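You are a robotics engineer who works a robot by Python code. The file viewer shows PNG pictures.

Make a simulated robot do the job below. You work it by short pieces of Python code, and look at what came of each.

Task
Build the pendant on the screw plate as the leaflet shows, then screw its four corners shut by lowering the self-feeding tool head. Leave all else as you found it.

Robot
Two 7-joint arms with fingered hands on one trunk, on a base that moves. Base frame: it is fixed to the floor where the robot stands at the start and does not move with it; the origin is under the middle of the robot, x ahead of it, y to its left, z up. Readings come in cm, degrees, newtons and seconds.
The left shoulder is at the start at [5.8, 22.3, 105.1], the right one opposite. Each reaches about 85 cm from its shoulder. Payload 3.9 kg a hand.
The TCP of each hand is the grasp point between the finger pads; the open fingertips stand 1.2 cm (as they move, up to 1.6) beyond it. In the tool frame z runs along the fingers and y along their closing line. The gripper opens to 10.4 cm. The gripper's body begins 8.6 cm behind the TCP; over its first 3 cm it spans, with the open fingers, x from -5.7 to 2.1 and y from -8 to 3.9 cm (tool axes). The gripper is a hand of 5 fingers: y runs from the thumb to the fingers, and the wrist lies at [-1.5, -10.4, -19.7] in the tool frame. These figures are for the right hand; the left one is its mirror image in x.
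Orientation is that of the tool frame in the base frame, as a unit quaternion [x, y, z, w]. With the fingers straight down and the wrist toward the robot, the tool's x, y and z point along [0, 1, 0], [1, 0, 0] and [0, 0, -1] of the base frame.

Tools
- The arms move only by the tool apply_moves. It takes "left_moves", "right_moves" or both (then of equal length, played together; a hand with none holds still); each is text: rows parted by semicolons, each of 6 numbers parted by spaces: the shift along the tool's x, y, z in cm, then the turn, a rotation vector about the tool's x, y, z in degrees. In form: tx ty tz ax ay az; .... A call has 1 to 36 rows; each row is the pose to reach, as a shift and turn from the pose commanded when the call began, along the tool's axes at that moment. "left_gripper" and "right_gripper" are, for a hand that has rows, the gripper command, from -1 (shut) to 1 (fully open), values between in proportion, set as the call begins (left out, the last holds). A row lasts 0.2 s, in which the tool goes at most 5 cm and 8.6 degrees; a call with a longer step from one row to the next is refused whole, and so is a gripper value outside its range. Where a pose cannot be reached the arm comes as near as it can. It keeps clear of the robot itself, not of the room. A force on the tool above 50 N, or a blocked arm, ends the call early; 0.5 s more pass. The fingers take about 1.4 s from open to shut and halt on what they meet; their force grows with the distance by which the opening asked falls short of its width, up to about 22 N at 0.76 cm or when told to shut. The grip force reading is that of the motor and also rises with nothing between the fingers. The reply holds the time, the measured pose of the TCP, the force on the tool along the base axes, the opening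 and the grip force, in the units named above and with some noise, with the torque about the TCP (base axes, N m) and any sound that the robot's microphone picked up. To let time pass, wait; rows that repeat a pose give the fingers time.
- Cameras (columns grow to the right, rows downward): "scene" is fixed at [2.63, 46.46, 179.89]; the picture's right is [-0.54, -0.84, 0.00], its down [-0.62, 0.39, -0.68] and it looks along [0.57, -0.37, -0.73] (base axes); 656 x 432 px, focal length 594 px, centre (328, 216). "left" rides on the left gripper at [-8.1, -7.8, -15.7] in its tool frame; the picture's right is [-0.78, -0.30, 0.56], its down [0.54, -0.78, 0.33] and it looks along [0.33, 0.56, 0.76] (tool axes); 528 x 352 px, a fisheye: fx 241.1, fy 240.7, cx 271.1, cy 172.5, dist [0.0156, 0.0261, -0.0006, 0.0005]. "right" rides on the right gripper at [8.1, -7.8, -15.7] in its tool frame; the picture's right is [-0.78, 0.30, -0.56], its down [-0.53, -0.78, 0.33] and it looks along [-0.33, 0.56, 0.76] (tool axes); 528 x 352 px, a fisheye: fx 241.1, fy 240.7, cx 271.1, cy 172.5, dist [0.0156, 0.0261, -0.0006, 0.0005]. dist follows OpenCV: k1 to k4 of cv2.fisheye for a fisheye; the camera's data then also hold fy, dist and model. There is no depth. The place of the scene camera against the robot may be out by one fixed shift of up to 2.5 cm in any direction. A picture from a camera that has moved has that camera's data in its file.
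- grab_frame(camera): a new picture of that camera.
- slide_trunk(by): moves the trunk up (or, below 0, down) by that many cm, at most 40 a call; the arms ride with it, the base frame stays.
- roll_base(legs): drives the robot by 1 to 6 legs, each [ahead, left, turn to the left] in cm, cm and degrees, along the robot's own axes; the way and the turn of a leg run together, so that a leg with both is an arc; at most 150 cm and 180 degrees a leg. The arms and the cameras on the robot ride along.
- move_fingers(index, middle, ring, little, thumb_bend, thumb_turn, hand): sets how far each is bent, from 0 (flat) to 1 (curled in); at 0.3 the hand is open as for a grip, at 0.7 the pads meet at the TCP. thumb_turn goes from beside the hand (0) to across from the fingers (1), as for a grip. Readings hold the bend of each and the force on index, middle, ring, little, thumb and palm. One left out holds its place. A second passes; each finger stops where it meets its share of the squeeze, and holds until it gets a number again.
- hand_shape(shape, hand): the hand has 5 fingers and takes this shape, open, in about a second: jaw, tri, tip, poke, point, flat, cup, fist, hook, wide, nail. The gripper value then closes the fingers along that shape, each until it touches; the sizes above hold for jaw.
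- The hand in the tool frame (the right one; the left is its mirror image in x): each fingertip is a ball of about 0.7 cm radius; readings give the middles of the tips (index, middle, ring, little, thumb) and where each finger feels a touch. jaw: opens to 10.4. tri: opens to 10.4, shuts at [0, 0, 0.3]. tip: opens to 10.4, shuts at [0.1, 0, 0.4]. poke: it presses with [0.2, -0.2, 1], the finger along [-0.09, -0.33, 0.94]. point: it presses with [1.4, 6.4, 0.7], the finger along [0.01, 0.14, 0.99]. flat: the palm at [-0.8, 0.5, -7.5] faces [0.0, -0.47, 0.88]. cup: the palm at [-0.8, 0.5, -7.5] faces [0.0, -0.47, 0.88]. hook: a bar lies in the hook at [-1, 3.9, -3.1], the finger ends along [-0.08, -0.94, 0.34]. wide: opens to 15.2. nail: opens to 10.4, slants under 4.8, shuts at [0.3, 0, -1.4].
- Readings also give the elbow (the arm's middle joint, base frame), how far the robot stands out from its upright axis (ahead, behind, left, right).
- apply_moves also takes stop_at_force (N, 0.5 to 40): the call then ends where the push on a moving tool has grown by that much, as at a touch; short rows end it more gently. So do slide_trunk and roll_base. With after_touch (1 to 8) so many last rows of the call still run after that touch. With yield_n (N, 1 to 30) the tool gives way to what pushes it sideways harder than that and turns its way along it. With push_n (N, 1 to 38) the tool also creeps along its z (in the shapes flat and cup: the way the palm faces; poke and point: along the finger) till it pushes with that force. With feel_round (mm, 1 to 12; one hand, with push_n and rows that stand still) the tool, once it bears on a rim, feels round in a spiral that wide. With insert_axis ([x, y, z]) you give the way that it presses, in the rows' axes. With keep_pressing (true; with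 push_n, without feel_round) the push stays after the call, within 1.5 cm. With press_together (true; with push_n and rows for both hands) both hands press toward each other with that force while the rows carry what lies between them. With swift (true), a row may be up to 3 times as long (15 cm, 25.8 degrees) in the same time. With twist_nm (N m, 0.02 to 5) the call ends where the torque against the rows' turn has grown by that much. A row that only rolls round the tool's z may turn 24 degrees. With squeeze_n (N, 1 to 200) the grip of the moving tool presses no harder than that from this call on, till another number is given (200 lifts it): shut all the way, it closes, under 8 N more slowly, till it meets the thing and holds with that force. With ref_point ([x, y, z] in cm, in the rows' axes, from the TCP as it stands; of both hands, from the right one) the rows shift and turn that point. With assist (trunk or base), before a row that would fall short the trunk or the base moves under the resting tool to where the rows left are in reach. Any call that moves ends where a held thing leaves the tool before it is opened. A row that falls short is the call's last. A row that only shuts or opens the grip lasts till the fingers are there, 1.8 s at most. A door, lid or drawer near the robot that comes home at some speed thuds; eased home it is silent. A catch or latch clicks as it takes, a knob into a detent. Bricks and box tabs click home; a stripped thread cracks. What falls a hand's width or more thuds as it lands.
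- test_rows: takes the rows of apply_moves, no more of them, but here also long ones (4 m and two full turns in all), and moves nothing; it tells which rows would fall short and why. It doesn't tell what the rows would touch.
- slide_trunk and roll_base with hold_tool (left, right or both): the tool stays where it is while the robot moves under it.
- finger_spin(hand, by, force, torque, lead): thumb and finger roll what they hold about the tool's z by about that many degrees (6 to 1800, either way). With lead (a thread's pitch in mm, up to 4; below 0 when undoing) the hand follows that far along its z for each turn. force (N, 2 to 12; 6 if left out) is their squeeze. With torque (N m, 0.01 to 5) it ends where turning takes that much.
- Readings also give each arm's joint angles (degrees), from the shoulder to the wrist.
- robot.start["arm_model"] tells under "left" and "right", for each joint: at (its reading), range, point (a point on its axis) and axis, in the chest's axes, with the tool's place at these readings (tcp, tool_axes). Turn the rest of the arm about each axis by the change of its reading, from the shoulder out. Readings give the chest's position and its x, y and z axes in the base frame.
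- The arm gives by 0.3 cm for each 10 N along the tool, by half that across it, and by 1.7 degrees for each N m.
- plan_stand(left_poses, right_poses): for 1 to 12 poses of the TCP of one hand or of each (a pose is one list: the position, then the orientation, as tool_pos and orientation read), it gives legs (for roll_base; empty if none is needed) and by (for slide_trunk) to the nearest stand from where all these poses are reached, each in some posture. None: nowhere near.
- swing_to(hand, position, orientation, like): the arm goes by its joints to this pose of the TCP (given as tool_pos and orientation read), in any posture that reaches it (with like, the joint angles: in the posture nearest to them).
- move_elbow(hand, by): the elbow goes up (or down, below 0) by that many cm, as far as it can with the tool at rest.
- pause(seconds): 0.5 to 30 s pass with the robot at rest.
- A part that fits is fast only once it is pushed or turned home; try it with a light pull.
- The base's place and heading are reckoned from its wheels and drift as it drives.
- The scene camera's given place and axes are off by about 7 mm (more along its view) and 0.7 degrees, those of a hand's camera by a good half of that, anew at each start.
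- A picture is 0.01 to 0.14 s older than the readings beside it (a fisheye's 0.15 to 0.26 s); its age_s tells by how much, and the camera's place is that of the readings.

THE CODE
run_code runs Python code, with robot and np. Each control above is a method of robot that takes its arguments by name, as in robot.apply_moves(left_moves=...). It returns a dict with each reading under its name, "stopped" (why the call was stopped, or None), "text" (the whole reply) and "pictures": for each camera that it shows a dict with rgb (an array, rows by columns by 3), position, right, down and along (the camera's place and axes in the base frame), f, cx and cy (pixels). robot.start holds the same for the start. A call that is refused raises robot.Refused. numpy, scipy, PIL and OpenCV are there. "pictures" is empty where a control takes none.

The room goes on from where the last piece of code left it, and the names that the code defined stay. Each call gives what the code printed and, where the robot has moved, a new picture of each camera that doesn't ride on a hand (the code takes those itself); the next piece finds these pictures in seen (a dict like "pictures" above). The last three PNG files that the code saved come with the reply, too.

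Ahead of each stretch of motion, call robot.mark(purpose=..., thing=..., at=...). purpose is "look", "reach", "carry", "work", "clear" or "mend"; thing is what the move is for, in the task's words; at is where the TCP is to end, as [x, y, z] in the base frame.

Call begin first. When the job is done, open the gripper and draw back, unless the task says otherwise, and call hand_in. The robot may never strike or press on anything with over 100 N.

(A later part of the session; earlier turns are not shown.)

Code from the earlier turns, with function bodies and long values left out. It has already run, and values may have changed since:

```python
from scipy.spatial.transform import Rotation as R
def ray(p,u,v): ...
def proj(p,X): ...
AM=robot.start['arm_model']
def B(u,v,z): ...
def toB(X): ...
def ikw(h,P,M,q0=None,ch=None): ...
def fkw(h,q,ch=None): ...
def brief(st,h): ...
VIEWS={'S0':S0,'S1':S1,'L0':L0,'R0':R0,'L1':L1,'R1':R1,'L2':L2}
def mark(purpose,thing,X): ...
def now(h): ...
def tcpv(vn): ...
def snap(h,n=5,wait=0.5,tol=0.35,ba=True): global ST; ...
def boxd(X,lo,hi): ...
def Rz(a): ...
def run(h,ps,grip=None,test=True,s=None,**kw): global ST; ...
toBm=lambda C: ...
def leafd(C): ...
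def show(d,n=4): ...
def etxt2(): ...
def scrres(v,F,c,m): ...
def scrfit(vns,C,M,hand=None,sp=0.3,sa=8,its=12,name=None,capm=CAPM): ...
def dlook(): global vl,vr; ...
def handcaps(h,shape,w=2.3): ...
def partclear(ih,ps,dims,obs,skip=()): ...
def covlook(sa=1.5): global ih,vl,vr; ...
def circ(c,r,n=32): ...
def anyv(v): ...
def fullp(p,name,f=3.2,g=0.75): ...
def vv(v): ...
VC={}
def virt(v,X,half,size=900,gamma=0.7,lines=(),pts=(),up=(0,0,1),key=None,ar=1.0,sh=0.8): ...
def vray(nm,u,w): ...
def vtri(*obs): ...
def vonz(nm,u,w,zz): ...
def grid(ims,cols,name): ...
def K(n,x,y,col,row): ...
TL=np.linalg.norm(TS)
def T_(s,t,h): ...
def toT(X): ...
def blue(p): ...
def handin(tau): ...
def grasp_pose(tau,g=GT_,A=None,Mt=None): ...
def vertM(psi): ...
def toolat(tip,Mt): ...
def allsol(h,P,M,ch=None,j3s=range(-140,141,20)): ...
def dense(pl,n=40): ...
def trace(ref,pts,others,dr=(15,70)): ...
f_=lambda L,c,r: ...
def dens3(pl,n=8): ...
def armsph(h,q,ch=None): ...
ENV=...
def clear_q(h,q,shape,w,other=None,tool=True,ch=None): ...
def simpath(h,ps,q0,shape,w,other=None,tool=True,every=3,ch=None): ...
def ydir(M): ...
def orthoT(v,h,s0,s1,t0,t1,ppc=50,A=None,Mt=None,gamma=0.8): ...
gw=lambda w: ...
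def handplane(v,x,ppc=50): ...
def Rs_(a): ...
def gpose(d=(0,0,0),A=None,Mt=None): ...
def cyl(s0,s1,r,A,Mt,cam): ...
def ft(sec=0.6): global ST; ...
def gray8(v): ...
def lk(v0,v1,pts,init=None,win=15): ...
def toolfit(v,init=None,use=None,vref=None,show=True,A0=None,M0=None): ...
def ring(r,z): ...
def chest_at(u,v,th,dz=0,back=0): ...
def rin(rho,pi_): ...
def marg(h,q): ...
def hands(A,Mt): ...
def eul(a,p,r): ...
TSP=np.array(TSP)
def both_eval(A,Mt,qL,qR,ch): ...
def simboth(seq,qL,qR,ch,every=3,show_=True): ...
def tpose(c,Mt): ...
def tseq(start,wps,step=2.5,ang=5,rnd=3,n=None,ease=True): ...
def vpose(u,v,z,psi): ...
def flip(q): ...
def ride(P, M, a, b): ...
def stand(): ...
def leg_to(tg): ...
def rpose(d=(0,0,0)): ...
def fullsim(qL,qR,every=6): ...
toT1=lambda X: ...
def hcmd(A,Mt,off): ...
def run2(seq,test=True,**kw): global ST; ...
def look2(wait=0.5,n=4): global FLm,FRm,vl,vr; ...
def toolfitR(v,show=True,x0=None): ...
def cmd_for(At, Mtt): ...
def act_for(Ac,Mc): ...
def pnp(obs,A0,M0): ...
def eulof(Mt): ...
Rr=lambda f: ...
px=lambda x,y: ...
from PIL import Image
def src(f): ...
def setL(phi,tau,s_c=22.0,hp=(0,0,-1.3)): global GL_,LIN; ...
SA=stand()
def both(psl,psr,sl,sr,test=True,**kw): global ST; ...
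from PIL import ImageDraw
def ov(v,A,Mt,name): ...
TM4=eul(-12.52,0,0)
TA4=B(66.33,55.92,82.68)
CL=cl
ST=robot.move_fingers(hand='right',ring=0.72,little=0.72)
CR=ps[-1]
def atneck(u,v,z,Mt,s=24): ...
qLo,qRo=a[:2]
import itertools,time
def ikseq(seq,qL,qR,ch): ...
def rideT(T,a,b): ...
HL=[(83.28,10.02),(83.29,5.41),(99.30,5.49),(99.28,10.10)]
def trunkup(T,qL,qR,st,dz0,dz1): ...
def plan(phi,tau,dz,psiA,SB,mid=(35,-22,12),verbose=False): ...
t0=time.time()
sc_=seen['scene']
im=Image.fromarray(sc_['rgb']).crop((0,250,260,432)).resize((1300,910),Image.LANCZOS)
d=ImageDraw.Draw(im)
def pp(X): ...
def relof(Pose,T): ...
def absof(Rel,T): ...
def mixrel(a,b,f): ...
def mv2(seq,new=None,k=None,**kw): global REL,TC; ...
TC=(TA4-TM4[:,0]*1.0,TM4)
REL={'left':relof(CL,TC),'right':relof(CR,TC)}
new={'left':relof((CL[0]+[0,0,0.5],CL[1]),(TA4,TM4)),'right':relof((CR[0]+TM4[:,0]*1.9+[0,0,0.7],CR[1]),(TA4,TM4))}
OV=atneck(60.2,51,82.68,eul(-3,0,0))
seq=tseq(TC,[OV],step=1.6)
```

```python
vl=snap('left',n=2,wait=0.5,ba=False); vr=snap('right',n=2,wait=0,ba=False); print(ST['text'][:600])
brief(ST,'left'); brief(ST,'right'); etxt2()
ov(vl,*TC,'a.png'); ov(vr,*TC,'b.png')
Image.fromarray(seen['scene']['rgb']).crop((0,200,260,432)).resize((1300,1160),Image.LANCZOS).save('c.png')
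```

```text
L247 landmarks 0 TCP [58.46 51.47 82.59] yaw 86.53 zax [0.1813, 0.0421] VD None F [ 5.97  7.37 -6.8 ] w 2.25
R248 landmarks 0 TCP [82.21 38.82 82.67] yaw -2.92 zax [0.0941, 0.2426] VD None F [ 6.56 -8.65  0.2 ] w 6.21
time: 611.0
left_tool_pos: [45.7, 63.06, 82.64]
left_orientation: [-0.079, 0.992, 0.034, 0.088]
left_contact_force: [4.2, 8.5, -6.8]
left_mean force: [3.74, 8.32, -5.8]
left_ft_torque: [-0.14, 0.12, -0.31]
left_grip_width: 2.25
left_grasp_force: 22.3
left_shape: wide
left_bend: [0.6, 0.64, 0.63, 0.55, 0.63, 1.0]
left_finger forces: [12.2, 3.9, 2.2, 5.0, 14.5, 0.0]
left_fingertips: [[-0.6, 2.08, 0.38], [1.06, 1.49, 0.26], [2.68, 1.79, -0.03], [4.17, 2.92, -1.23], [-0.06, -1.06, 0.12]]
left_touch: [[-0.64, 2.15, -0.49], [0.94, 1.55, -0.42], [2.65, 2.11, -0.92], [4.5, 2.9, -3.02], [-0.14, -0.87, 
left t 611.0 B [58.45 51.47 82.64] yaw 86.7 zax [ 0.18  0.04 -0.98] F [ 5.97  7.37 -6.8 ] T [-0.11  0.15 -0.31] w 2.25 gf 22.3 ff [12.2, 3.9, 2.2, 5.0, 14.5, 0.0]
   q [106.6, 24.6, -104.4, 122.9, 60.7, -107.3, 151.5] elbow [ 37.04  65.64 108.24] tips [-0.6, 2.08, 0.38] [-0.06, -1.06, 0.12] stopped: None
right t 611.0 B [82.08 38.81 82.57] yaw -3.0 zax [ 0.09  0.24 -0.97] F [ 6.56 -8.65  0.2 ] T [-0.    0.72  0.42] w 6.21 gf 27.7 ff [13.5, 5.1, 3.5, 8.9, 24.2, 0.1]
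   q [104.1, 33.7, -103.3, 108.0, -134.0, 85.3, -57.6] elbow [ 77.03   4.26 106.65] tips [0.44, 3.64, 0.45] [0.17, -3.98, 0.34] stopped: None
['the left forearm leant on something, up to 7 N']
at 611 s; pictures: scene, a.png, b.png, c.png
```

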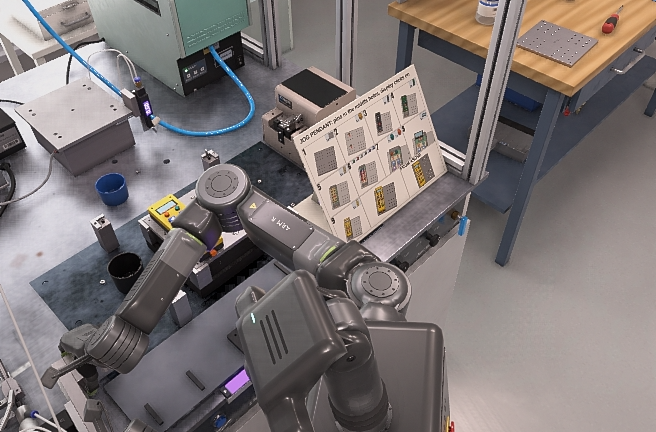

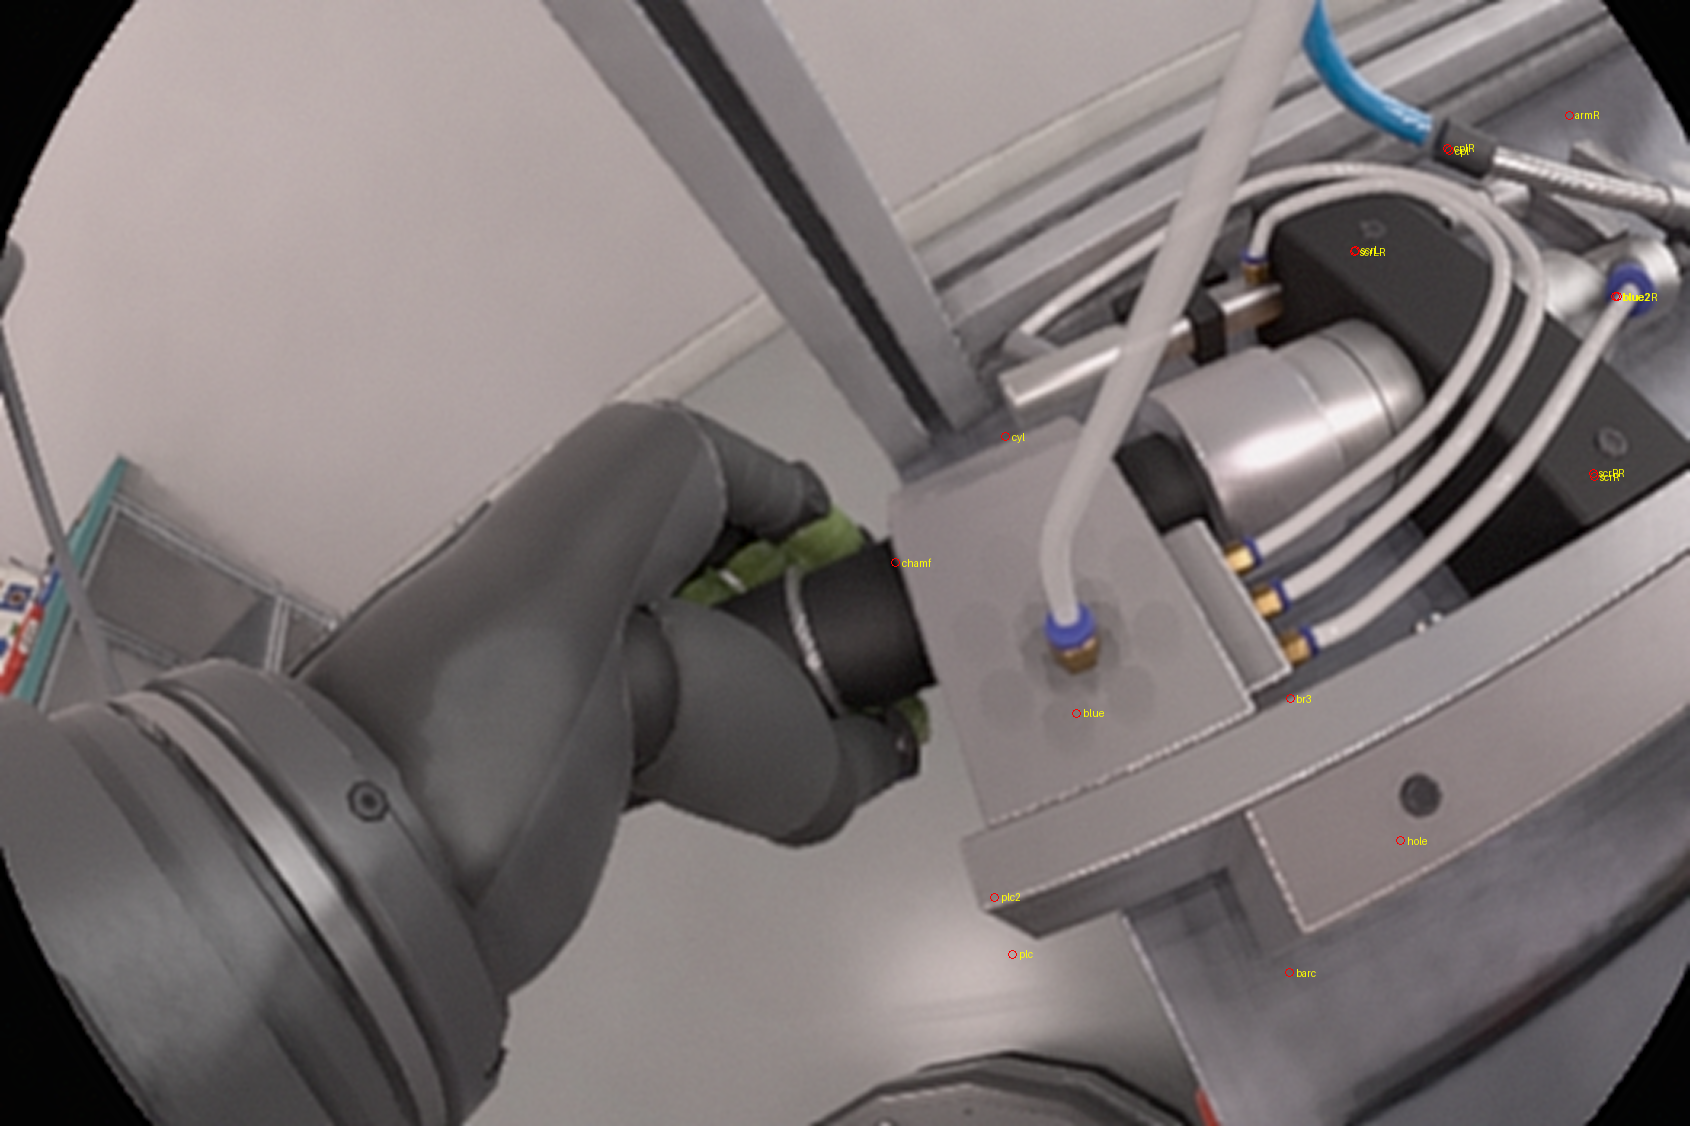

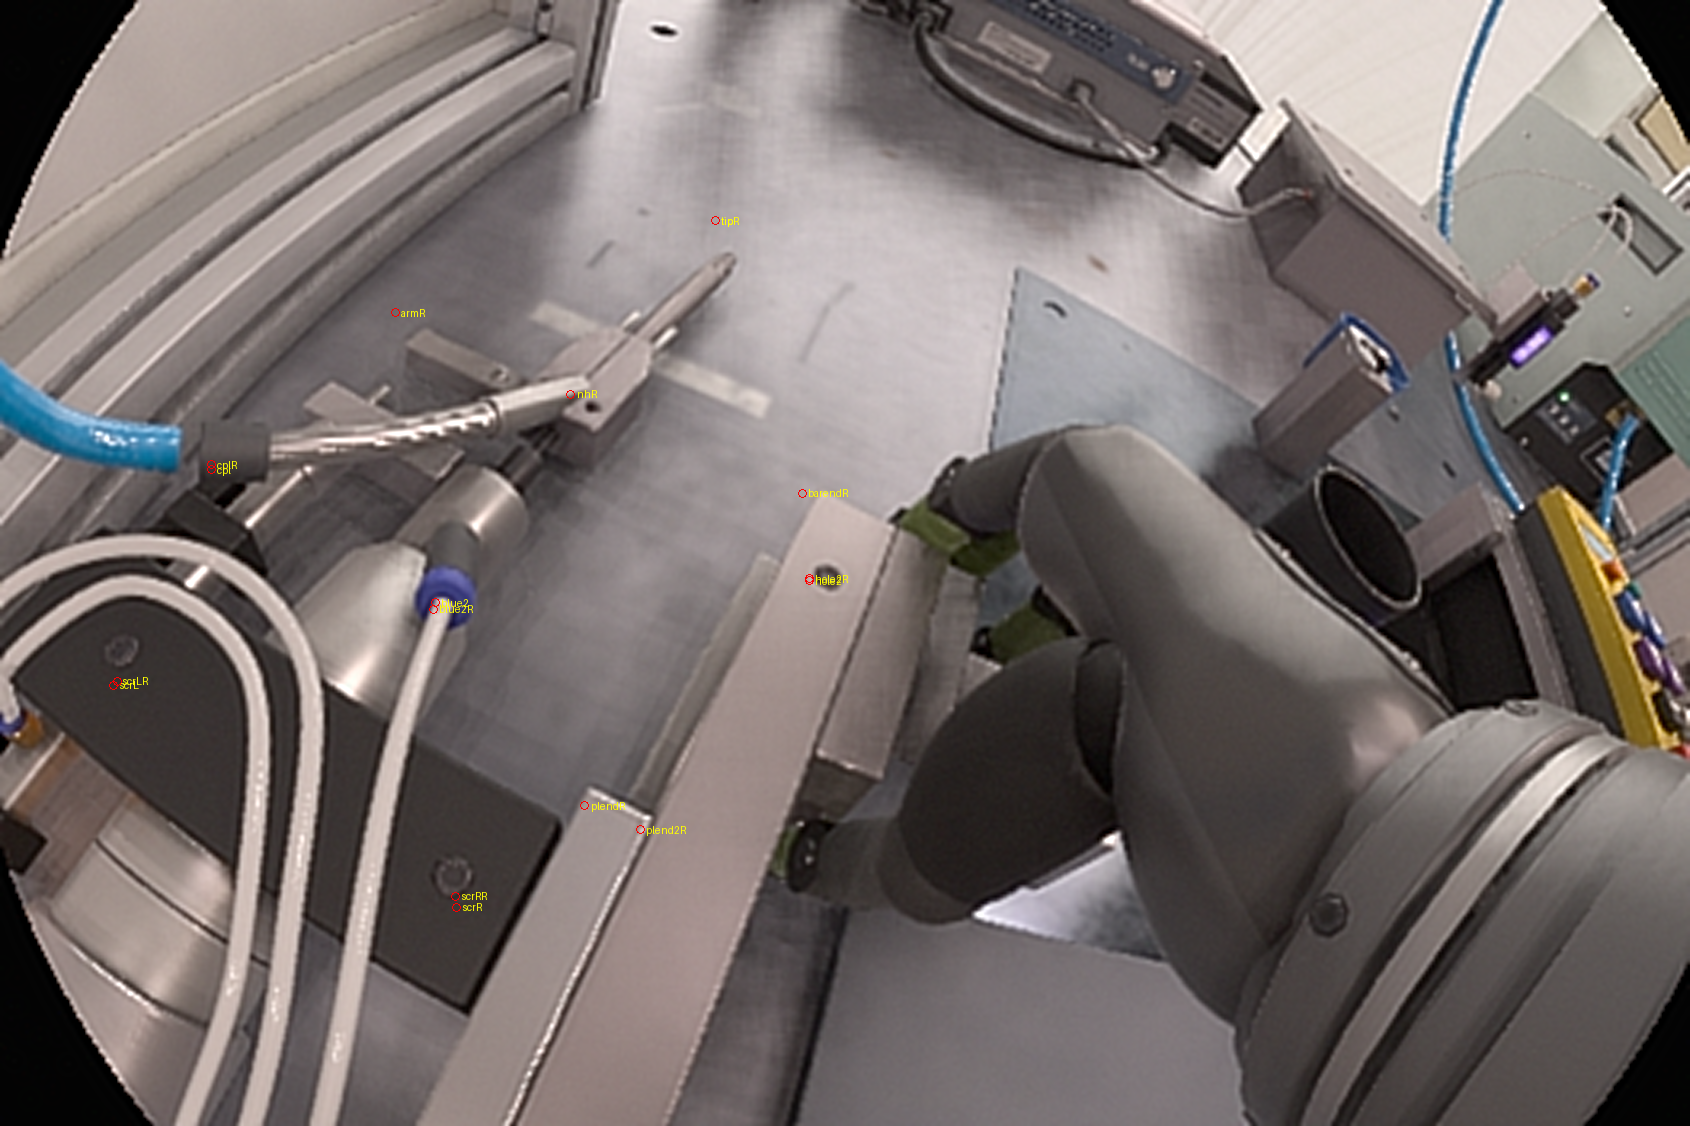

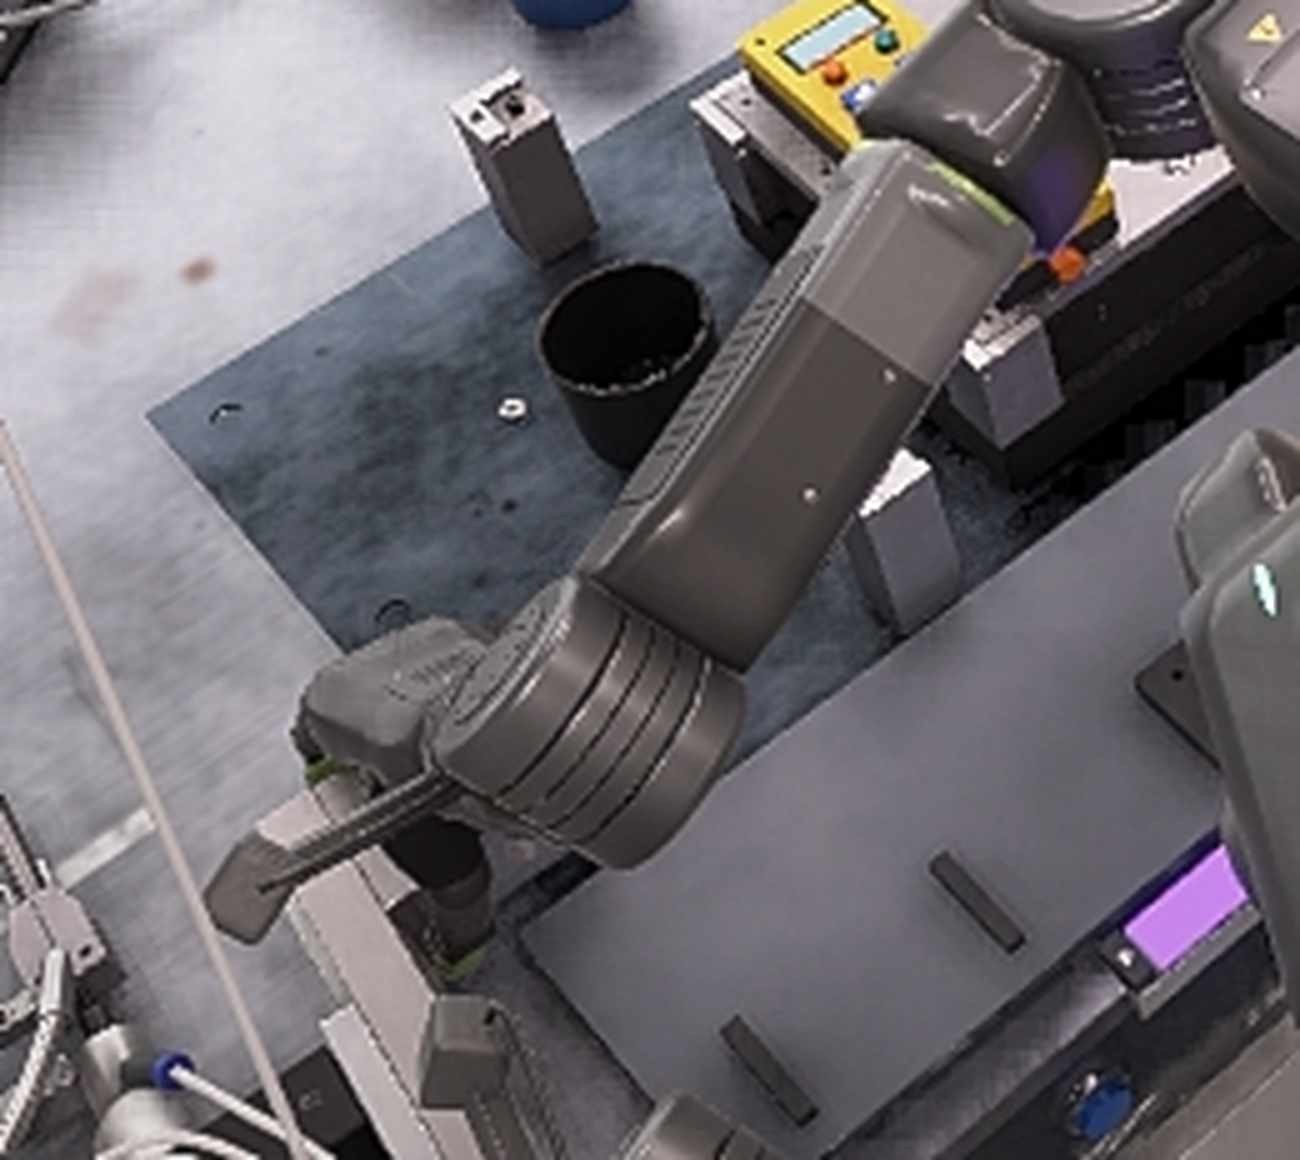

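```python
oL=dict(hole=(1419,795),scrL=(1372,227),scrR=(1611,441),blue=(1069,627),barc=(1305,931),plc=(986,908),plc2=(965,846),blue2=(1630,289),cpl=(1463,147),cyl=(1010,388))
oR=dict(hole2R=(826,577),scrRR=(453,876),scrLR=(122,650),nhR=(592,407),blue2R=(445,597),barendR=(821,490),tipR=(731,258),cplR=(226,450),plend2R=(649,818))
TA5,TM5=pnp({vl:oL,vr:oR},*TC); print(toB(TA5),eulof(TM5),'neck',toB(TA5+TM5@[22,0,0]),'tip',toB(TA5+TM5[:,0]*TL))
for h,v in (('left',vl),('right',vr)):
    P,M=tcpv(v); print(h,np.round((P-TA5)@TM5,2),np.round((P+np.array(ST[h+'_fingertips'])@M.T-TA5)@TM5,2).tolist())
p=vv(vl); print('cam',toB(p['position']))
for q_ in ((105,680),(50,500),(3,330)): print('cord ray',np.round(toB(ray(p,*px(*q_))),3))
qL=np.array(ST['left_joint angles']); qR=np.array(ST['right_joint angles'])
Pl,Ml=tcpv(vl)
for dz in (0,5,10,15,20):
    ch=chest_at(*SA,dz=dz); qL,e=ikw('left',Pl,Ml,qL,ch); pts=fkw('left',qL,ch)[2]; print(dz,np.round(qL),'sh',toB(pts[1]),'el',toB(pts[3]),'wr',toB(pts[5]))
print([k for k in VIEWS][-30:]); print(VC)
```

```text
res [0.5 0.6 0.9 3.1 3.  1.7 1.  0.2 1.1 2.1 0.9 1.6 1.1 0.9 1.6 2.5 0.3 2.7 1.5]
[36.75 53.74 86.32] [-5.3   4.64 -3.01] neck [58.58 51.71 84.54] tip [98.83 47.98 81.26]
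left [22.06 -0.15 -1.96] [[22.66, 1.97, -1.96], [21.04, 1.35, -2.33], [19.39, 1.61, -2.44], [17.61, 2.59, -1.55], [22.18, -1.19, -2.17]]
right [ 46.78 -10.64  -0.42] [[50.4, -9.97, -0.11], [50.46, -11.47, -0.5], [48.45, -13.38, -1.11], [48.24, -15.39, -0.31], [42.9, -10.51, -1.36]]
cam [62.78 42.33 99.29]
cord ray [-0.84  0.51 -0.17]
cord ray [-0.77  0.63 -0.03]
cord ray [-0.69  0.72  0.11]
0 [ 107.   25. -104.  123.   61. -107.  151.] sh [ 19.24  38.11 104.79] el [ 37.19  65.39 108.05] wr [ 52.78  40.32 101.14]
5 [ 102.   24. -109.  121.   54. -104.  153.] sh [ 19.24  38.11 109.79] el [ 37.87  65.12 110.19] wr [ 52.78  40.33 101.14]
10 [  97.   22. -114.  117.   48. -101.  156.] sh [ 19.24  38.11 114.79] el [ 38.44  64.6  112.28] wr [ 52.78  40.33 101.14]
15 [  91.   21. -118.  112.   43.  -97.  157.] sh [ 19.24  38.11 119.79] el [ 38.89  63.82 114.34] wr [ 52.77  40.33 101.14]
20 [  86.   19. -121.  106.   38.  -94.  159.] sh [ 19.24  38.11 124.79] el [ 39.21  62.75 116.38] wr [ 52.77  40.33 101.14]
['L219', 'R220', 'L221', 'R222', 'L223', 'L224', 'L225', 'L226', 'L227', 'L228', 'R229', 'L230', 'R231', 'R232', 'L233', 'R234', 'R235', 'L236', 'L237', 'R238', 'L239', 'R240', 'L241', 'R242', 'R243', 'L244', 'L245', 'R246', 'L247', 'R248']
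{'L1': (array([ 58.1 ,  48.73, 110.54]), array([ 0.99, -0.14,  0.  ]), array([-0.12, -0.81, -0.57]), array([ 0.08,  0.57, -0.82]), np.float64(808.0822067806957), 950, 665), 'L157': (array([52.51, 40.34, 98.29]), array([ 0.75, -0.66,  0.  ]), array([-0.09, -0.1 , -0.99]), array([ 0.66,  0.74, -0.13]), np.float64(860.0035826827213), 950, 760), 'L70': (array([ 53.42,  33.03, 101.91]), array([ 0.81, -0.58,  0.  ]), array([-0.11, -0.15, -0.98]), array([ 0.57,  0.8 , -0.19]), np.float64(963.6297598649087), 950, 760), 'L148': (array([64.83, 23.05, 98.22]), array([ 0.94, -0.34,  0.  ]), array([-0.04, -0.11, -0.99]), array([ 0.34,  0.94, -0.11]), np.float64(1018.4401761772879), 950, 760), 'L28': (array([ 81.11,  28.69, 107.05]), array([ 0.98, -0.17,  0.  ]), array([-0.08, -0.45, -0.89]), array([ 0.16,  0.88, -0.45]), np.float64(1272.5164269067598), 950, 760), 'L68': (array([ 87.33,  22.32, 109.11]), array([ 1.  , -0.03,  0.  ]), array([-0.01, -0.44, -0.9 ]), array([ 0.03,  0.9 , -0.44]), np.float64(1422.9484025644715), 950, 760), 'L140': (array([ 81.78,  21.25, 109.47]), array([ 0.99, -0.14,  0.  ]), array([-0.06, -0.43, -0.9 ]), array([ 0.12,  0.89, -0.44]), np.float64(1461.7169656771594), 950, 760), 'L165': (array([ 74.07,  18.52, 109.53]), array([ 0.96, -0.26,  0.  ]), array([-0.11, -0.4 , -0.91]), array([ 0.24,  0.88, -0.41]), np.float64(1558.1592043484022), 950, 760), 'L55': (array([ 73.14,  47.2 , 102.18]), array([ 0.85,  0.53, -0.  ]), array([ 0.33, -0.52, -0.79]), array([-0.42,  0.67, -0.61]), np.float64(739.7114864710913), 950, 665), 'L60': (array([73.05, 45.82, 96.94]), array([ 0.86,  0.5 , -0.  ]), array([ 0.23, -0.4 , -0.88]), array([-0.44,  0.76, -0.47]), np.float64(692.3906266623155), 950, 665), 'L79': (array([75.63, 26.74, 99.3 ]), array([ 0.94,  0.35, -0.  ]), array([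 0.12, -0.32, -0.94]), array([-0.33,  0.88, -0.34]), np.float64(1138.8933211463007), 950, 665), 'L0': (array([ 40.1 ,  27.39, 110.56]), array([ 0.54, -0.84,  0.  ]), array([-0.28, -0.18, -0.94]), array([ 0.8 ,  0.51, -0.33]), np.float64(3637.845849847951), 950, 570), 'R1': (array([ 71.08,  23.5 , 118.31]), array([ 0.87, -0.5 ,  0.  ]), array([-0.26, -0.46, -0.85]), array([ 0.42,  0.74, -0.53]), np.float64(2209.134823072143), 950, 665), 'R164': (array([ 84.87,   9.59, 107.47]), array([ 0.94, -0.34,  0.  ]), array([-0.12, -0.33, -0.94]), array([ 0.32,  0.88, -0.35]), np.float64(2985.2336463328406), 950, 570), 'R220': (array([ 84.92,   9.55, 107.53]), array([ 0.94, -0.34,  0.  ]), array([-0.12, -0.33, -0.93]), array([ 0.32,  0.88, -0.35]), np.float64(2986.8908757488666), 950, 570), 'L221': (array([ 74.09,  33.38, 115.37]), array([-0.4 , -0.92,  0.  ]), array([-0.78,  0.34, -0.53]), array([ 0.48, -0.21, -0.85]), np.float64(1188.298372848265), 950, 760), 'R222': (array([ 84.88,   9.7 , 107.52]), array([ 0.95, -0.31,  0.  ]), array([-0.11, -0.34, -0.93]), array([ 0.29,  0.89, -0.36]), np.float64(2347.967366501234), 950, 760), 'L190': (array([ 66.95,   6.29, 101.49]), array([-0.9 , -0.44,  0.  ]), array([-0.26,  0.53, -0.81]), array([ 0.36, -0.72, -0.59]), np.float64(1785.282019377421), 950, 760), 'L225': (array([73.24, 58.26, 99.97]), array([ 0.99, -0.14,  0.  ]), array([-0.12, -0.82, -0.56]), array([ 0.08,  0.55, -0.83]), np.float64(1476.9239152908992), 1000, 800), 'L104': (array([55.32, 19.95, 97.61]), array([ 0.22, -0.98,  0.  ]), array([-0.96, -0.22,  0.18]), array([-0.18, -0.04, -0.98]), np.float64(974.0539362027175), 950, 760), 'L180': (array([60.92,  7.01, 98.81]), array([ 0.22, -0.96, -0.18]), array([-0.95, -0.25,  0.2 ]), array([-0.24,  0.13, -0.96]), np.float64(1012.3377425257326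), 950, 760), 'L210': (array([72.17, 20.87, 98.32]), array([ 0.22, -0.97, -0.03]), array([-0.9 , -0.22,  0.38]), array([-0.38, -0.05, -0.93]), np.float64(1045.6928349637312), 950, 760), 'L120': (array([50.82, 21.64, 98.44]), array([ 0.22, -0.97,  0.04]), array([-0.97, -0.21,  0.13]), array([-0.11, -0.07, -0.99]), np.float64(977.5412827230562), 950, 760), 'R232': (array([ 91.08,  60.6 , 106.87]), array([ 0.3 , -0.95,  0.  ]), array([-0.5 , -0.15, -0.85]), array([ 0.82,  0.25, -0.52]), np.float64(1840.960800838708), 1400, 700)}
at 611 s; pictures: none, as the robot has not moved
```

```python
qL0=np.array(ST['left_joint angles']); qR0=np.array(ST['right_joint angles'])
T0=(TA5,TM5)
def cheap(A,Mt,qL,qR,ch):
    (Pl,Ml),(Pr,Mr)=hands(A,Mt); qL,el=ikw('left',Pl,Ml,qL,ch); qR,er=ikw('right',Pr,Mr,qR,ch); d={}
    Ct=A+TSP[:,:3]@Mt.T; Rt=TSP[:,3]; Cb=toBm(Ct)
    for k in ('wallL','postCL','cup','postL','postFL'): d['T'+k]=(boxd(Cb,*ENV[k])-Rt).min()
    Cl,Rl=armsph('left',qL,ch); Cr_,Rr=armsph('right',qR,ch)
    Cl=np.vstack([Cl,Pl+Ml@[1.7,3,-7],Pl+Ml@[1.7,1,-2]]); Rl=np.r_[Rl,4,4]
    pd=lambda C1,R1,C2,R2:(np.linalg.norm(C1[:,None]-C2[None],axis=2)-R1[:,None]-R2[None]).min()
    d['LR']=min(pd(Cl[:9],Rl[:9],Cr_,Rr),pd(Cl,Rl,Cr_[:9],Rr[:9])); d['LT']=pd(Cl[1:9],Rl[1:9],Ct,Rt); d['RT']=pd(Cr_[:9],Rr[:9],Ct,Rt)
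    Cb=toBm(Cl)
    for k in ('wallL','postCL'): d['L'+k]=(boxd(Cb,*ENV[k])-Rl).min()
    Cb=toBm(Cr_)
    for k in ('pend','fixt','postL','cup','tray'): d['R'+k]=(boxd(Cb,*ENV[k])-Rr).min()
    d['Rleaf']=(leafd(Cr_)-Rr).min()
    return qL,qR,el,er,d
PIT=(12,30,58,90)
def wps_of(x):
    W=[]
    for i,p_ in enumerate(PIT):
        u,v,a,r=x[4*i:4*i+4]; Mt=eul(a,p_,r); W.append((toolat(B(u,v,(82.0,82.5,83,84)[i]),Mt),Mt))
    return W
def cost(x,verbose=False):
    dz,ub,vb,tb,psiB=x[16:21]; dz=np.clip(dz,5,20); ub=min(ub,28.5); SB=(ub,vb,tb)
    ch=chest_at(*SA,dz=dz); ql,qr=trunkup(T0,qL0,qR0,SA,0,dz); W=wps_of(x)
    top=(W[-1][0]+[0,0,12],W[-1][1])
    s1=tseq(T0,W+[top],step=7,ang=12,ease=False); TB=rideT(top,SA,SB); chb=chest_at(*SB,dz=dz)
    s2=tseq(TB,[vpose(*HL[0],93,psiB)]+[vpose(*h_,93,psiB) for h_ in HL[1:]],step=8,ang=12,ease=False)
    c=0; worst={}; mm=99
    for seq,chh in ((s1,ch),(s2,chb)):
        for i,(A,Mt) in enumerate(seq):
            ql,qr,el,er,d=cheap(A,Mt,ql,qr,chh); c+=20*(el+er)
            for h,q in (('left',ql),('right',qr)):
                rg=np.array(AM[h]['range']); m=np.minimum(q-rg[:,0],rg[:,1]-q); m[3]=min(m[3],q[3]-15); c+=(np.maximum(0,18-m)**2).sum()/40; mm=min(mm,m.min())
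            for k,v in d.items(): c+=max(0,5-v)**2; worst[k]=min(worst.get(k,99),v)
            if seq is s1: c+=(np.degrees(np.arcsin(Mt[2,1]))/8)**2*0.3
            if verbose: print(i,'tip',np.round(toB(A+Mt[:,0]*TL)).astype(int),np.round(eulof(Mt)),'L',np.round(ql).astype(int),round(el,1),'R',np.round(qr).astype(int),round(er,1),{k:round(float(v),1) for k,v in show(d,3).items()})
    c+=1.0*(len(s1)+len(s2))+0.05*abs(tb-SA[2])+0.1*abs(vb-SA[1])
    tb_=toB(TB[0]+TB[1][:,0]*TL); c+=max(0,-tb_[1]-2)**2*0.2
    if verbose: print('cost',c,'minmarg',mm,{k:round(float(v),1) for k,v in worst.items() if v<6})
    return c
def opt(x,sig,secs,seed=0):
    rng=np.random.default_rng(seed); best=cost(x); t0=time.time(); n=0
    while time.time()-t0<secs:
        m=rng.random(len(x))<0.3; y=x+m*sig*rng.normal(size=len(x))*rng.choice([0.3,1]); c=cost(y); n+=1
        if c<best: x,best=y,c
    return x,best,n
setL(0,8,22.0,(0,0,-4.5))
x0=np.array([98,42,-14,0, 95,36,-24,5, 88,33,-48,15, 80,36,-85,30, 15,27,12,0,210.])
sig=np.array([3,3,5,4]*4+[2,1,3,5,6.])
xb,cb,n=opt(x0,sig,100); print(np.round(xb,1),cb,n); cost(xb,True)
```

```text
[ 94.4  37.5 -16.    5.   91.5  29.7 -25.2  15.   94.   33.6 -37.7  12.8  84.6  46.  -80.9  33.3  16.9  26.5  10.2  -1.6 222.6] 70.6071201465897 339
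0 tip [96 40 82] [-13.  10.   3.] L [  93   18 -118  112   49  -99  145] 0.0 R [  86   36 -109  109 -147   81  -37] 0.0 {'LpostCL': 4.3, 'LR': 4.3, 'TpostCL': 5.0}
1 tip [94 35 82] [-19.  17.   8.] L [  99   13 -116  115   55 -107  138] 0.0 R [  84   45 -107  119 -147   81  -28] 0.0 {'LR': 4.3, 'TpostL': 5.3, 'LpostCL': 5.8}
2 tip [92 31 82] [-23.  26.  13.] L [ 113    3 -119  114   69 -105  132] 0.0 R [  83   53 -104  126 -145   76  -22] 0.0 {'LR': 4.3, 'TpostL': 5.7, 'Tcup': 6.6}
3 tip [92 30 82] [-27.  36.  15.] L [ 120   -2 -116  105   74 -107  113] 0.0 R [  84   58 -100  126 -136   69  -21] 0.0 {'LT': 4.3, 'LR': 4.4, 'Tcup': 5.6}
4 tip [93 31 82] [-32.  46.  15.] L [ 124   -7 -116   86   75 -107   87] 0.0 R [  87   59  -96  120 -120   63  -26] 0.0 {'LT': 3.3, 'LR': 4.4, 'TpostCL': 4.7}
5 tip [94 33 83] [-37.  57.  14.] L [ 125  -16 -118   64   73 -104   61] 0.0 R [  89   59  -92  113 -106   59  -30] 0.0 {'TpostCL': 4.1, 'LR': 4.4, 'TwallL': 4.8}
6 tip [92 34 83] [-43.  62.  18.] L [ 127  -18 -120   62   69  -98   51] 0.0 R [  87   57  -91  115 -111   56  -15] 0.0 {'LR': 4.4, 'TwallL': 4.7, 'LwallL': 6.2}
7 tip [91 36 83] [-48.  67.  23.] L [ 129  -16 -122   65   64  -91   46] 0.0 R [  85   53  -90  118 -122   56    6] 0.0 {'LR': 4.4, 'TwallL': 5.1, 'LwallL': 5.9}
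8 tip [89 38 83] [-53.  73.  28.] L [ 131  -15 -123   69   59  -84   42] 0.0 R [  82   47  -88  119 -132   60   25] 0.0 {'LR': 4.4, 'LwallL': 6.0, 'TwallL': 6.1}
9 tip [87 40 83] [-58.  78.  33.] L [ 134  -13 -125   74   53  -76   38] 0.0 R [  79   40  -85  118 -141   66   42] 0.0 {'LR': 4.4, 'LwallL': 6.5, 'TwallL': 7.7}
10 tip [86 43 83] [-64.  83.  39.] L [ 136  -10 -126   78   47  -68   35] 0.0 R [  77   32  -83  114 -148   72   55] 0.0 {'LR': 4.4, 'LwallL': 7.3, 'TwallL': 9.7}
11 tip [85 45 84] [-68.  89.  44.] L [ 137   -7 -127   81   41  -59   33] 0.0 R [  77   23  -81  109 -153   78   65] 0.0 {'LR': 4.4, 'TwallL': 6.3, 'TpostCL': 7.0}
code331:51: UserWarning: Gimbal lock detected. Setting third angle to zero since it is not possible to uniquely determine all angles.
  xb,cb,n=opt(x0,sig,100); print(np.round(xb,1),cb,n); cost(xb,True)
12 tip [85 46 89] [-114.   90.    0.] L [ 142   -6 -125   79   46  -54   25] 0.0 R [  81   21  -77  109 -149   84   66] 0.0 {'LR': 4.3, 'TwallL': 5.4, 'TpostCL': 6.3}
13 tip [85 46 96] [-114.   90.    0.] L [ 146   -5 -123   73   55  -51   14] 0.0 R [  88   20  -72  109 -141   89   63] 0.0 {'LR': 4.4, 'TwallL': 5.4, 'TpostCL': 6.3}
0 tip [86  5 94] [-143.   90.    0.] L [ 153    2 -124   91   54  -62   24] 0.0 R [  86   15  -75  115 -143   90   66] 0.0 {'LR': 4.4, 'LT': 11.8, 'TpostL': 12.4}
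1 tip [83  8 93] [-137.   90.    0.] L [ 155    3 -125   98   56  -70   28] 0.0 R [  84   14  -77  120 -144   90   66] 0.0 {'LR': 4.3, 'TpostL': 9.1, 'LT': 11.4}
2 tip [89  5 93] [-137.   90.    0.] L [ 149   -2 -126   84   55  -65   23] 0.0 R [  85   19  -75  114 -141   82   59] 0.0 {'LR': 4.3, 'LT': 11.6, 'RT': 12.5}
3 tip [96  5 93] [-137.   90.    0.] L [ 140   -6 -129   64   56  -56   15] 0.0 R [  86   17  -74   97 -138   72   49] 0.0 {'LR': 4.3, 'LT': 12.0, 'RT': 12.5}
4 tip [99 10 93] [-137.   90.    0.] L [ 138   -1 -131   63   53  -51   13] 0.0 R [  88    8  -75   84 -138   69   46] 0.0 {'LR': 4.4, 'Tcup': 9.5, 'TpostFL': 10.2}
cost 70.6071201465897 minmarg 5.425050201291494 {'TwallL': 4.7, 'TpostCL': 4.1, 'Tcup': 5.6, 'TpostL': 5.3, 'LR': 4.3, 'LT': 3.3, 'LwallL': 5.3, 'LpostCL': 4.4}
at 611 s; pictures: none, as the robot has not moved
```

```python
mark('carry','tool head',now('left')[0])
ST=robot.slide_trunk(by=16,hold_tool='both'); brief(ST,'left'); brief(ST,'right'); etxt2(); print(ST['left_fingertips'],ST['left_touch'],ST['chest position'],ST['chest axes'],ST['trunk travel left (down, up)'])
```

```text
left t 613.9 B [58.32 51.49 82.21] yaw 86.8 zax [ 0.18  0.04 -0.98] F [  0.74   2.39 -10.2 ] T [-0.12 -0.05 -0.21] w 2.07 gf 21.2 ff [11.9, 2.9, 2.6, 4.3, 17.2, 0.0]
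   q [82.8, 17.7, -120.4, 102.1, 43.6, -89.4, 154.4] elbow [ 36.41  60.41 116.54] tips [-0.57, 1.96, 0.31] [0.09, -1.13, 0.13] stopped: None
right t 613.9 B [82.08 38.95 82.48] yaw -2.7 zax [ 0.1   0.25 -0.96] F [ 5.67 -4.87 -1.4 ] T [0.04 0.45 0.47] w 6.21 gf 26.9 ff [11.8, 5.0, 3.7, 9.4, 24.0, 0.0]
   q [79.9, 24.2, -114.2, 85.2, -148.2, 67.4, -50.0] elbow [ 72.09   6.83 115.28] tips [0.44, 3.64, 0.45] [-0.05, -4.04, 0.34] stopped: None
['the left forearm leant on something, up to 7 N']
[[-0.57, 1.96, 0.31], [1.03, 1.37, 0.28], [2.67, 1.44, 0.05], [4.31, 2.66, -1.19], [0.09, -1.13, 0.13]] [[-0.62, 1.98, -0.44], [1.02, 1.47, -0.52], [2.68, 1.77, -0.88], [4.62, 2.7, -2.84], [-0.12, -1.08, -0.86]] [21.26, 20.69, 121.97] [[0.6742, 0.7383, -0.0173], [-0.7384, 0.6743, 0.0007], [0.0122, 0.0123, 0.9999]] [-33.4, 5.8]
at 614 s; pictures: scene
```

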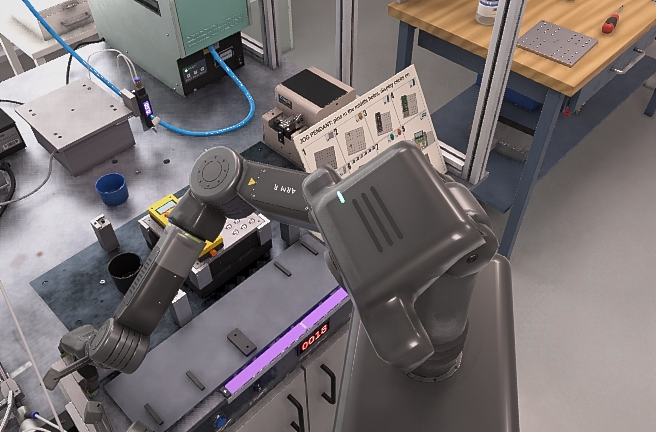

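```python
CL=absof(REL['left'],TC); CR=absof(REL['right'],TC); print(toB(CL[0]),toB(CR[0]))
mark('reach','tool head',CL[0]+[0,0,-4])
ps=[(CL[0]+[0,0,-d],CL[1]) for d in (0.4,1.0,1.6,2.1,2.4)]
run('left',ps,s=CL); CL=ps[-1]; brief(ST,'right'); print(ST['left_fingertips'],ST['left_touch'],ST['left_bend'])
vl=snap('left',n=1,wait=0.5,ba=False); ov(vl,TA5,TM5,'a.png'); brief(ST,'left'); etxt2(); print(ST['left_fingertips'],ST['left_touch'],ST['left_bend'])
```

```text
[58.29 51.33 81.95] [82.08 39.18 83.17]
left t 615.6 B [58.51 51.45 80.43] yaw 86.6 zax [ 0.18  0.04 -0.98] F [0.48 3.48 4.2 ] T [-0.    0.17 -0.31] w 1.77 gf 22.4 ff [10.9, 0.0, 0.7, 6.4, 14.1, 0.0]
   q [79.1, 17.7, -119.1, 99.3, 40.6, -89.4, 152.8] elbow [ 35.89  60.41 114.63] tips [-0.52, 1.43, 0.18] [0.08, -0.48, -0.06] stopped: None
right t 615.6 B [82.16 38.93 82.36] yaw -2.9 zax [ 0.12  0.25 -0.96] F [ 5.08 -4.73 -1.  ] T [0.16 0.04 0.32] w 6.18 gf 25.3 ff [11.3, 4.9, 3.8, 8.2, 22.4, 0.0]
   q [79.6, 23.9, -114.4, 84.9, -149.0, 67.8, -49.4] elbow [ 71.91   6.92 114.99] tips [0.44, 3.64, 0.45] [-0.05, -4.04, 0.34] stopped: None
[[-0.52, 1.43, 0.18], [0.99, 0.84, 0.11], [2.65, 1.12, -0.09], [4.28, 2.58, -1.23], [0.08, -0.48, -0.06]] [[-0.72, 2.31, -2.03], None, [2.95, 2.57, -2.51], [4.7, 2.67, -3.58], [-0.01, -1.34, -2.21]] [0.67, 0.71, 0.68, 0.58, 0.65, 1.0]
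L249 landmarks 0 TCP [58.4  51.48 80.47] yaw 86.52 zax [0.1776, 0.0416] VD None F [1.3 3.5 4.5] w 1.77
left t 616.1 B [58.51 51.45 80.42] yaw 86.6 zax [ 0.18  0.04 -0.98] F [1.3 3.5 4.5] T [-0.02  0.19 -0.3 ] w 1.77 gf 22.0 ff [11.0, 0.0, 0.7, 6.4, 14.2, 0.0]
   q [79.1, 17.7, -119.1, 99.4, 40.6, -89.3, 152.8] elbow [ 35.89  60.41 114.63] tips [-0.52, 1.43, 0.18] [0.08, -0.48, -0.06] stopped: None
[]
[[-0.52, 1.43, 0.18], [0.99, 0.84, 0.11], [2.65, 1.12, -0.09], [4.2, 2.43, -1.32], [0.08, -0.48, -0.06]] [[-0.69, 2.25, -2.02], None, [3.02, 2.52, -2.54], [4.82, 2.66, -3.61], [0.0, -1.26, -2.24]] [0.67, 0.71, 0.69, 0.58, 0.65, 1.0]
at 616 s; pictures: scene, a.png
```

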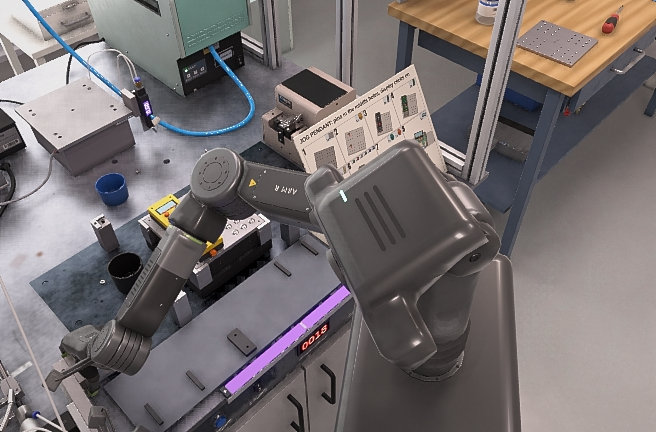

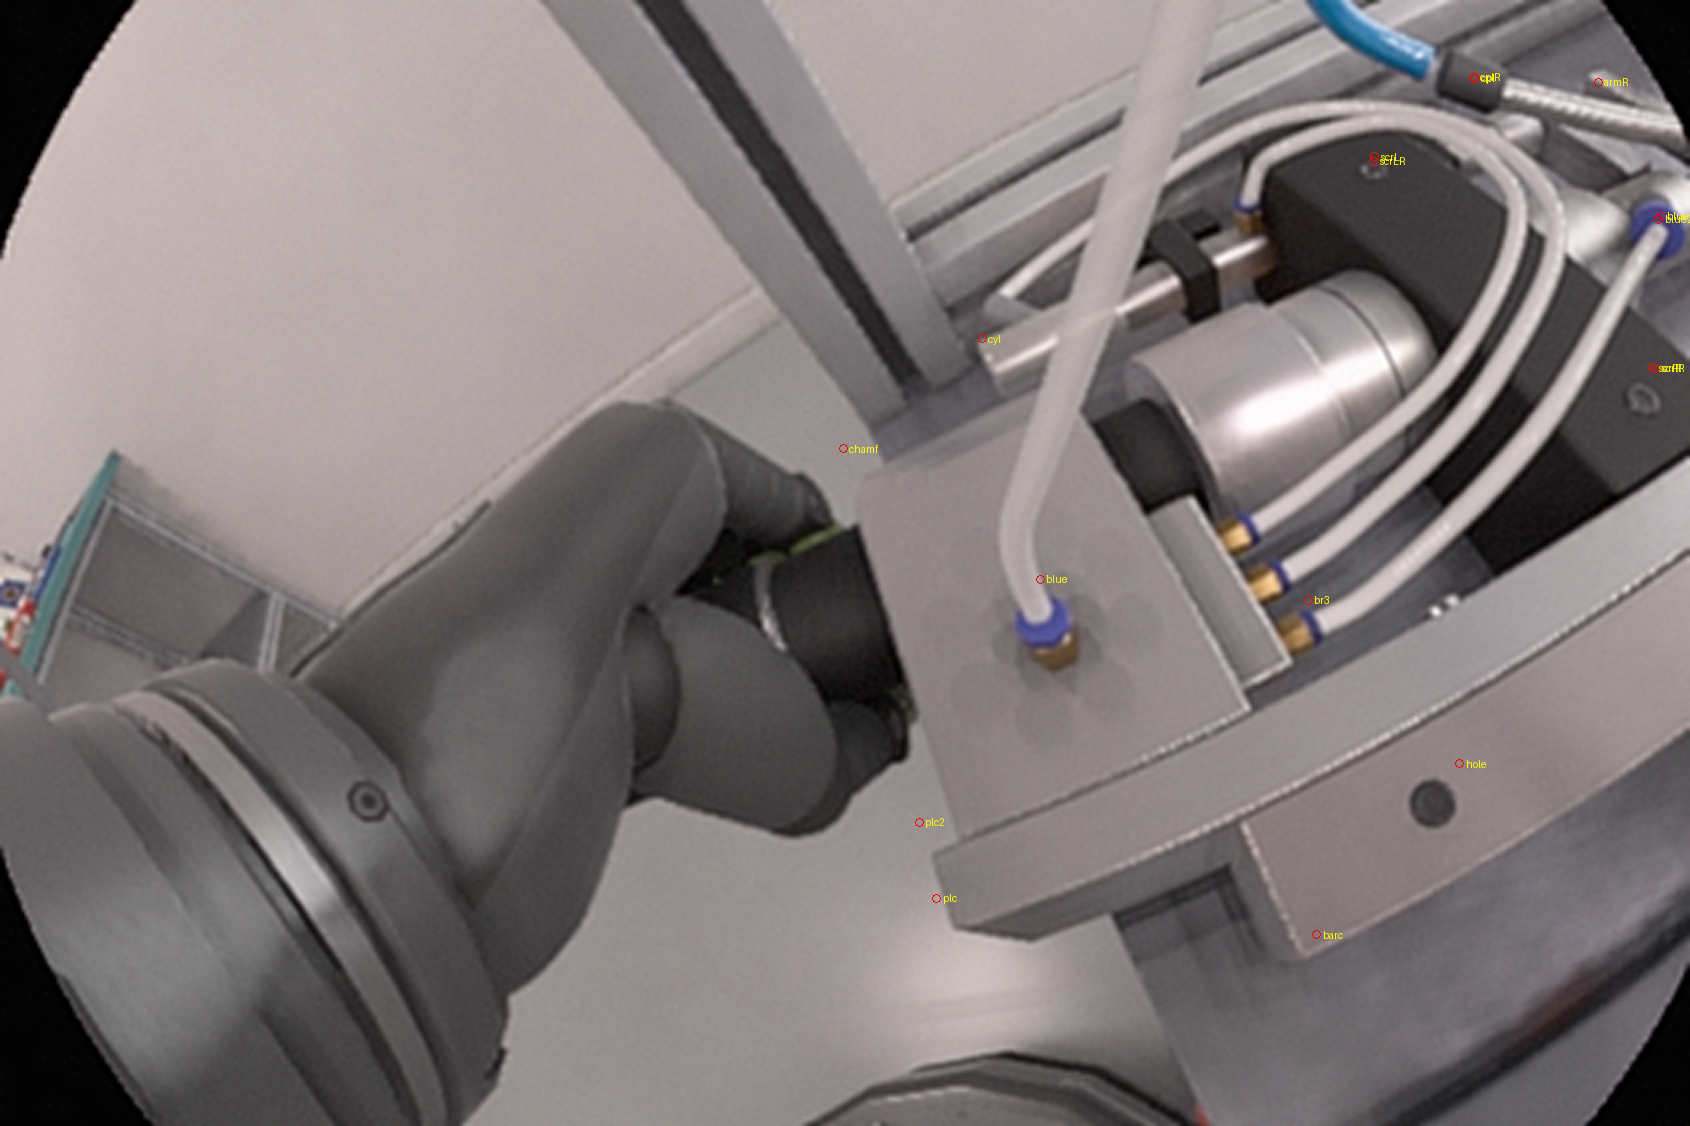

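```python
def lf(h='left'): print(h,'bend',ST[h+'_bend'],'ff',ST[h+'_finger forces'],'\n tips',ST[h+'_fingertips'],'\n touch',ST[h+'_touch'])
mark('reach','tool head',CL[0]+[0,0,-2.5])
ST=robot.move_fingers(hand='left',index=1,middle=1,ring=1,little=1,thumb_bend=1); brief(ST,'left'); lf(); etxt2()
ps=[(CL[0]+[0,0,-d]-TM5[:,0]*d*0.2,CL[1]) for d in (0.4,0.8,1.2,1.6,2.0)]
run('left',ps,s=CL,stop_at_force=10); CL=ps[-1] if ST['stopped'] is None else now('left'); lf(); brief(ST,'right')
```

```text
left t 617.1 B [58.31 51.56 80.22] yaw 86.3 zax [ 0.17  0.04 -0.98] F [ 1.17  7.01 -0.9 ] T [-0.15  0.23 -0.53] w 0.41 gf 23.1 ff [8.0, 8.8, 2.4, 9.2, 17.2, 0.0]
   q [79.1, 18.0, -119.3, 99.4, 40.5, -88.9, 152.4] elbow [ 36.03  60.43 114.62] tips [-0.78, 0.93, 0.06] [0.07, -0.94, 0.24] stopped: None
left bend [0.71, 0.75, 0.72, 0.6, 0.67, 1.0] ff [8.0, 8.8, 2.4, 9.2, 17.2, 0.0] 
 tips [[-0.78, 0.93, 0.06], [0.97, -0.12, -0.56], [2.73, 0.4, -0.4], [4.29, 2.25, -1.21], [0.07, -0.94, 0.24]] 
 touch [[-0.94, 2.06, -2.09], [0.87, 1.81, -1.99], [2.85, 2.03, -2.49], [4.8, 2.52, -3.81], [-0.13, -1.5, -2.44]]
[]
left t 618.4 B [58.28 51.69 80.12] yaw 85.4 zax [ 0.16  0.04 -0.99] F [ 1.34  0.93 -7.6 ] T [-0.1   0.32 -0.35] w 0.0 gf 23.5 ff [10.4, 6.5, 2.3, 8.2, 19.5, 0.0]
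   q [77.3, 18.8, -116.4, 99.1, 39.2, -90.6, 149.1] elbow [ 35.55  60.59 113.44] tips [-0.81, 0.57, -0.18] [-0.09, -0.68, 0.25] stopped: stopped in row 4 (left hand): the force on the tool changed by as much as was asked; the commanded pose now lies on the row's line, as far along as the tool got
['the left forearm leant on something, up to 4 N', "stopped in row 4 (left hand): the force on the tool changed by as much as was asked; the commanded pose now lies on the row's line, as far along as the tool got"]
left bend [0.72, 0.77, 0.73, 0.61, 0.67, 1.0] ff [10.4, 6.5, 2.3, 8.2, 19.5, 0.0] 
 tips [[-0.81, 0.57, -0.18], [1.03, -0.42, -0.85], [2.74, 0.13, -0.62], [4.37, 2.08, -1.2], [-0.09, -0.68, 0.25]] 
 touch [[-1.09, 1.97, -2.37], [0.91, 1.61, -2.21], [2.9, 1.92, -2.79], [4.86, 2.28, -4.87], [-0.22, -1.36, -2.69]]
right t 618.4 B [82.21 38.75 82.36] yaw -2.2 zax [ 0.11  0.25 -0.96] F [ 2.28 -1.23  0.7 ] T [0.07 0.18 0.37] w 6.18 gf 25.7 ff [11.1, 4.5, 3.3, 7.2, 24.0, 0.0]
   q [80.0, 24.6, -114.5, 85.4, -148.9, 67.1, -49.9] elbow [ 72.43   6.75 115.04] tips [0.45, 3.61, 0.29] [0.09, -3.98, 0.33] stopped: stopped in row 4 (left hand): the force on the tool changed by as much as was asked; the commanded pose now lies on the row's line, as far along as the tool got
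at 619 s; pictures: scene
```

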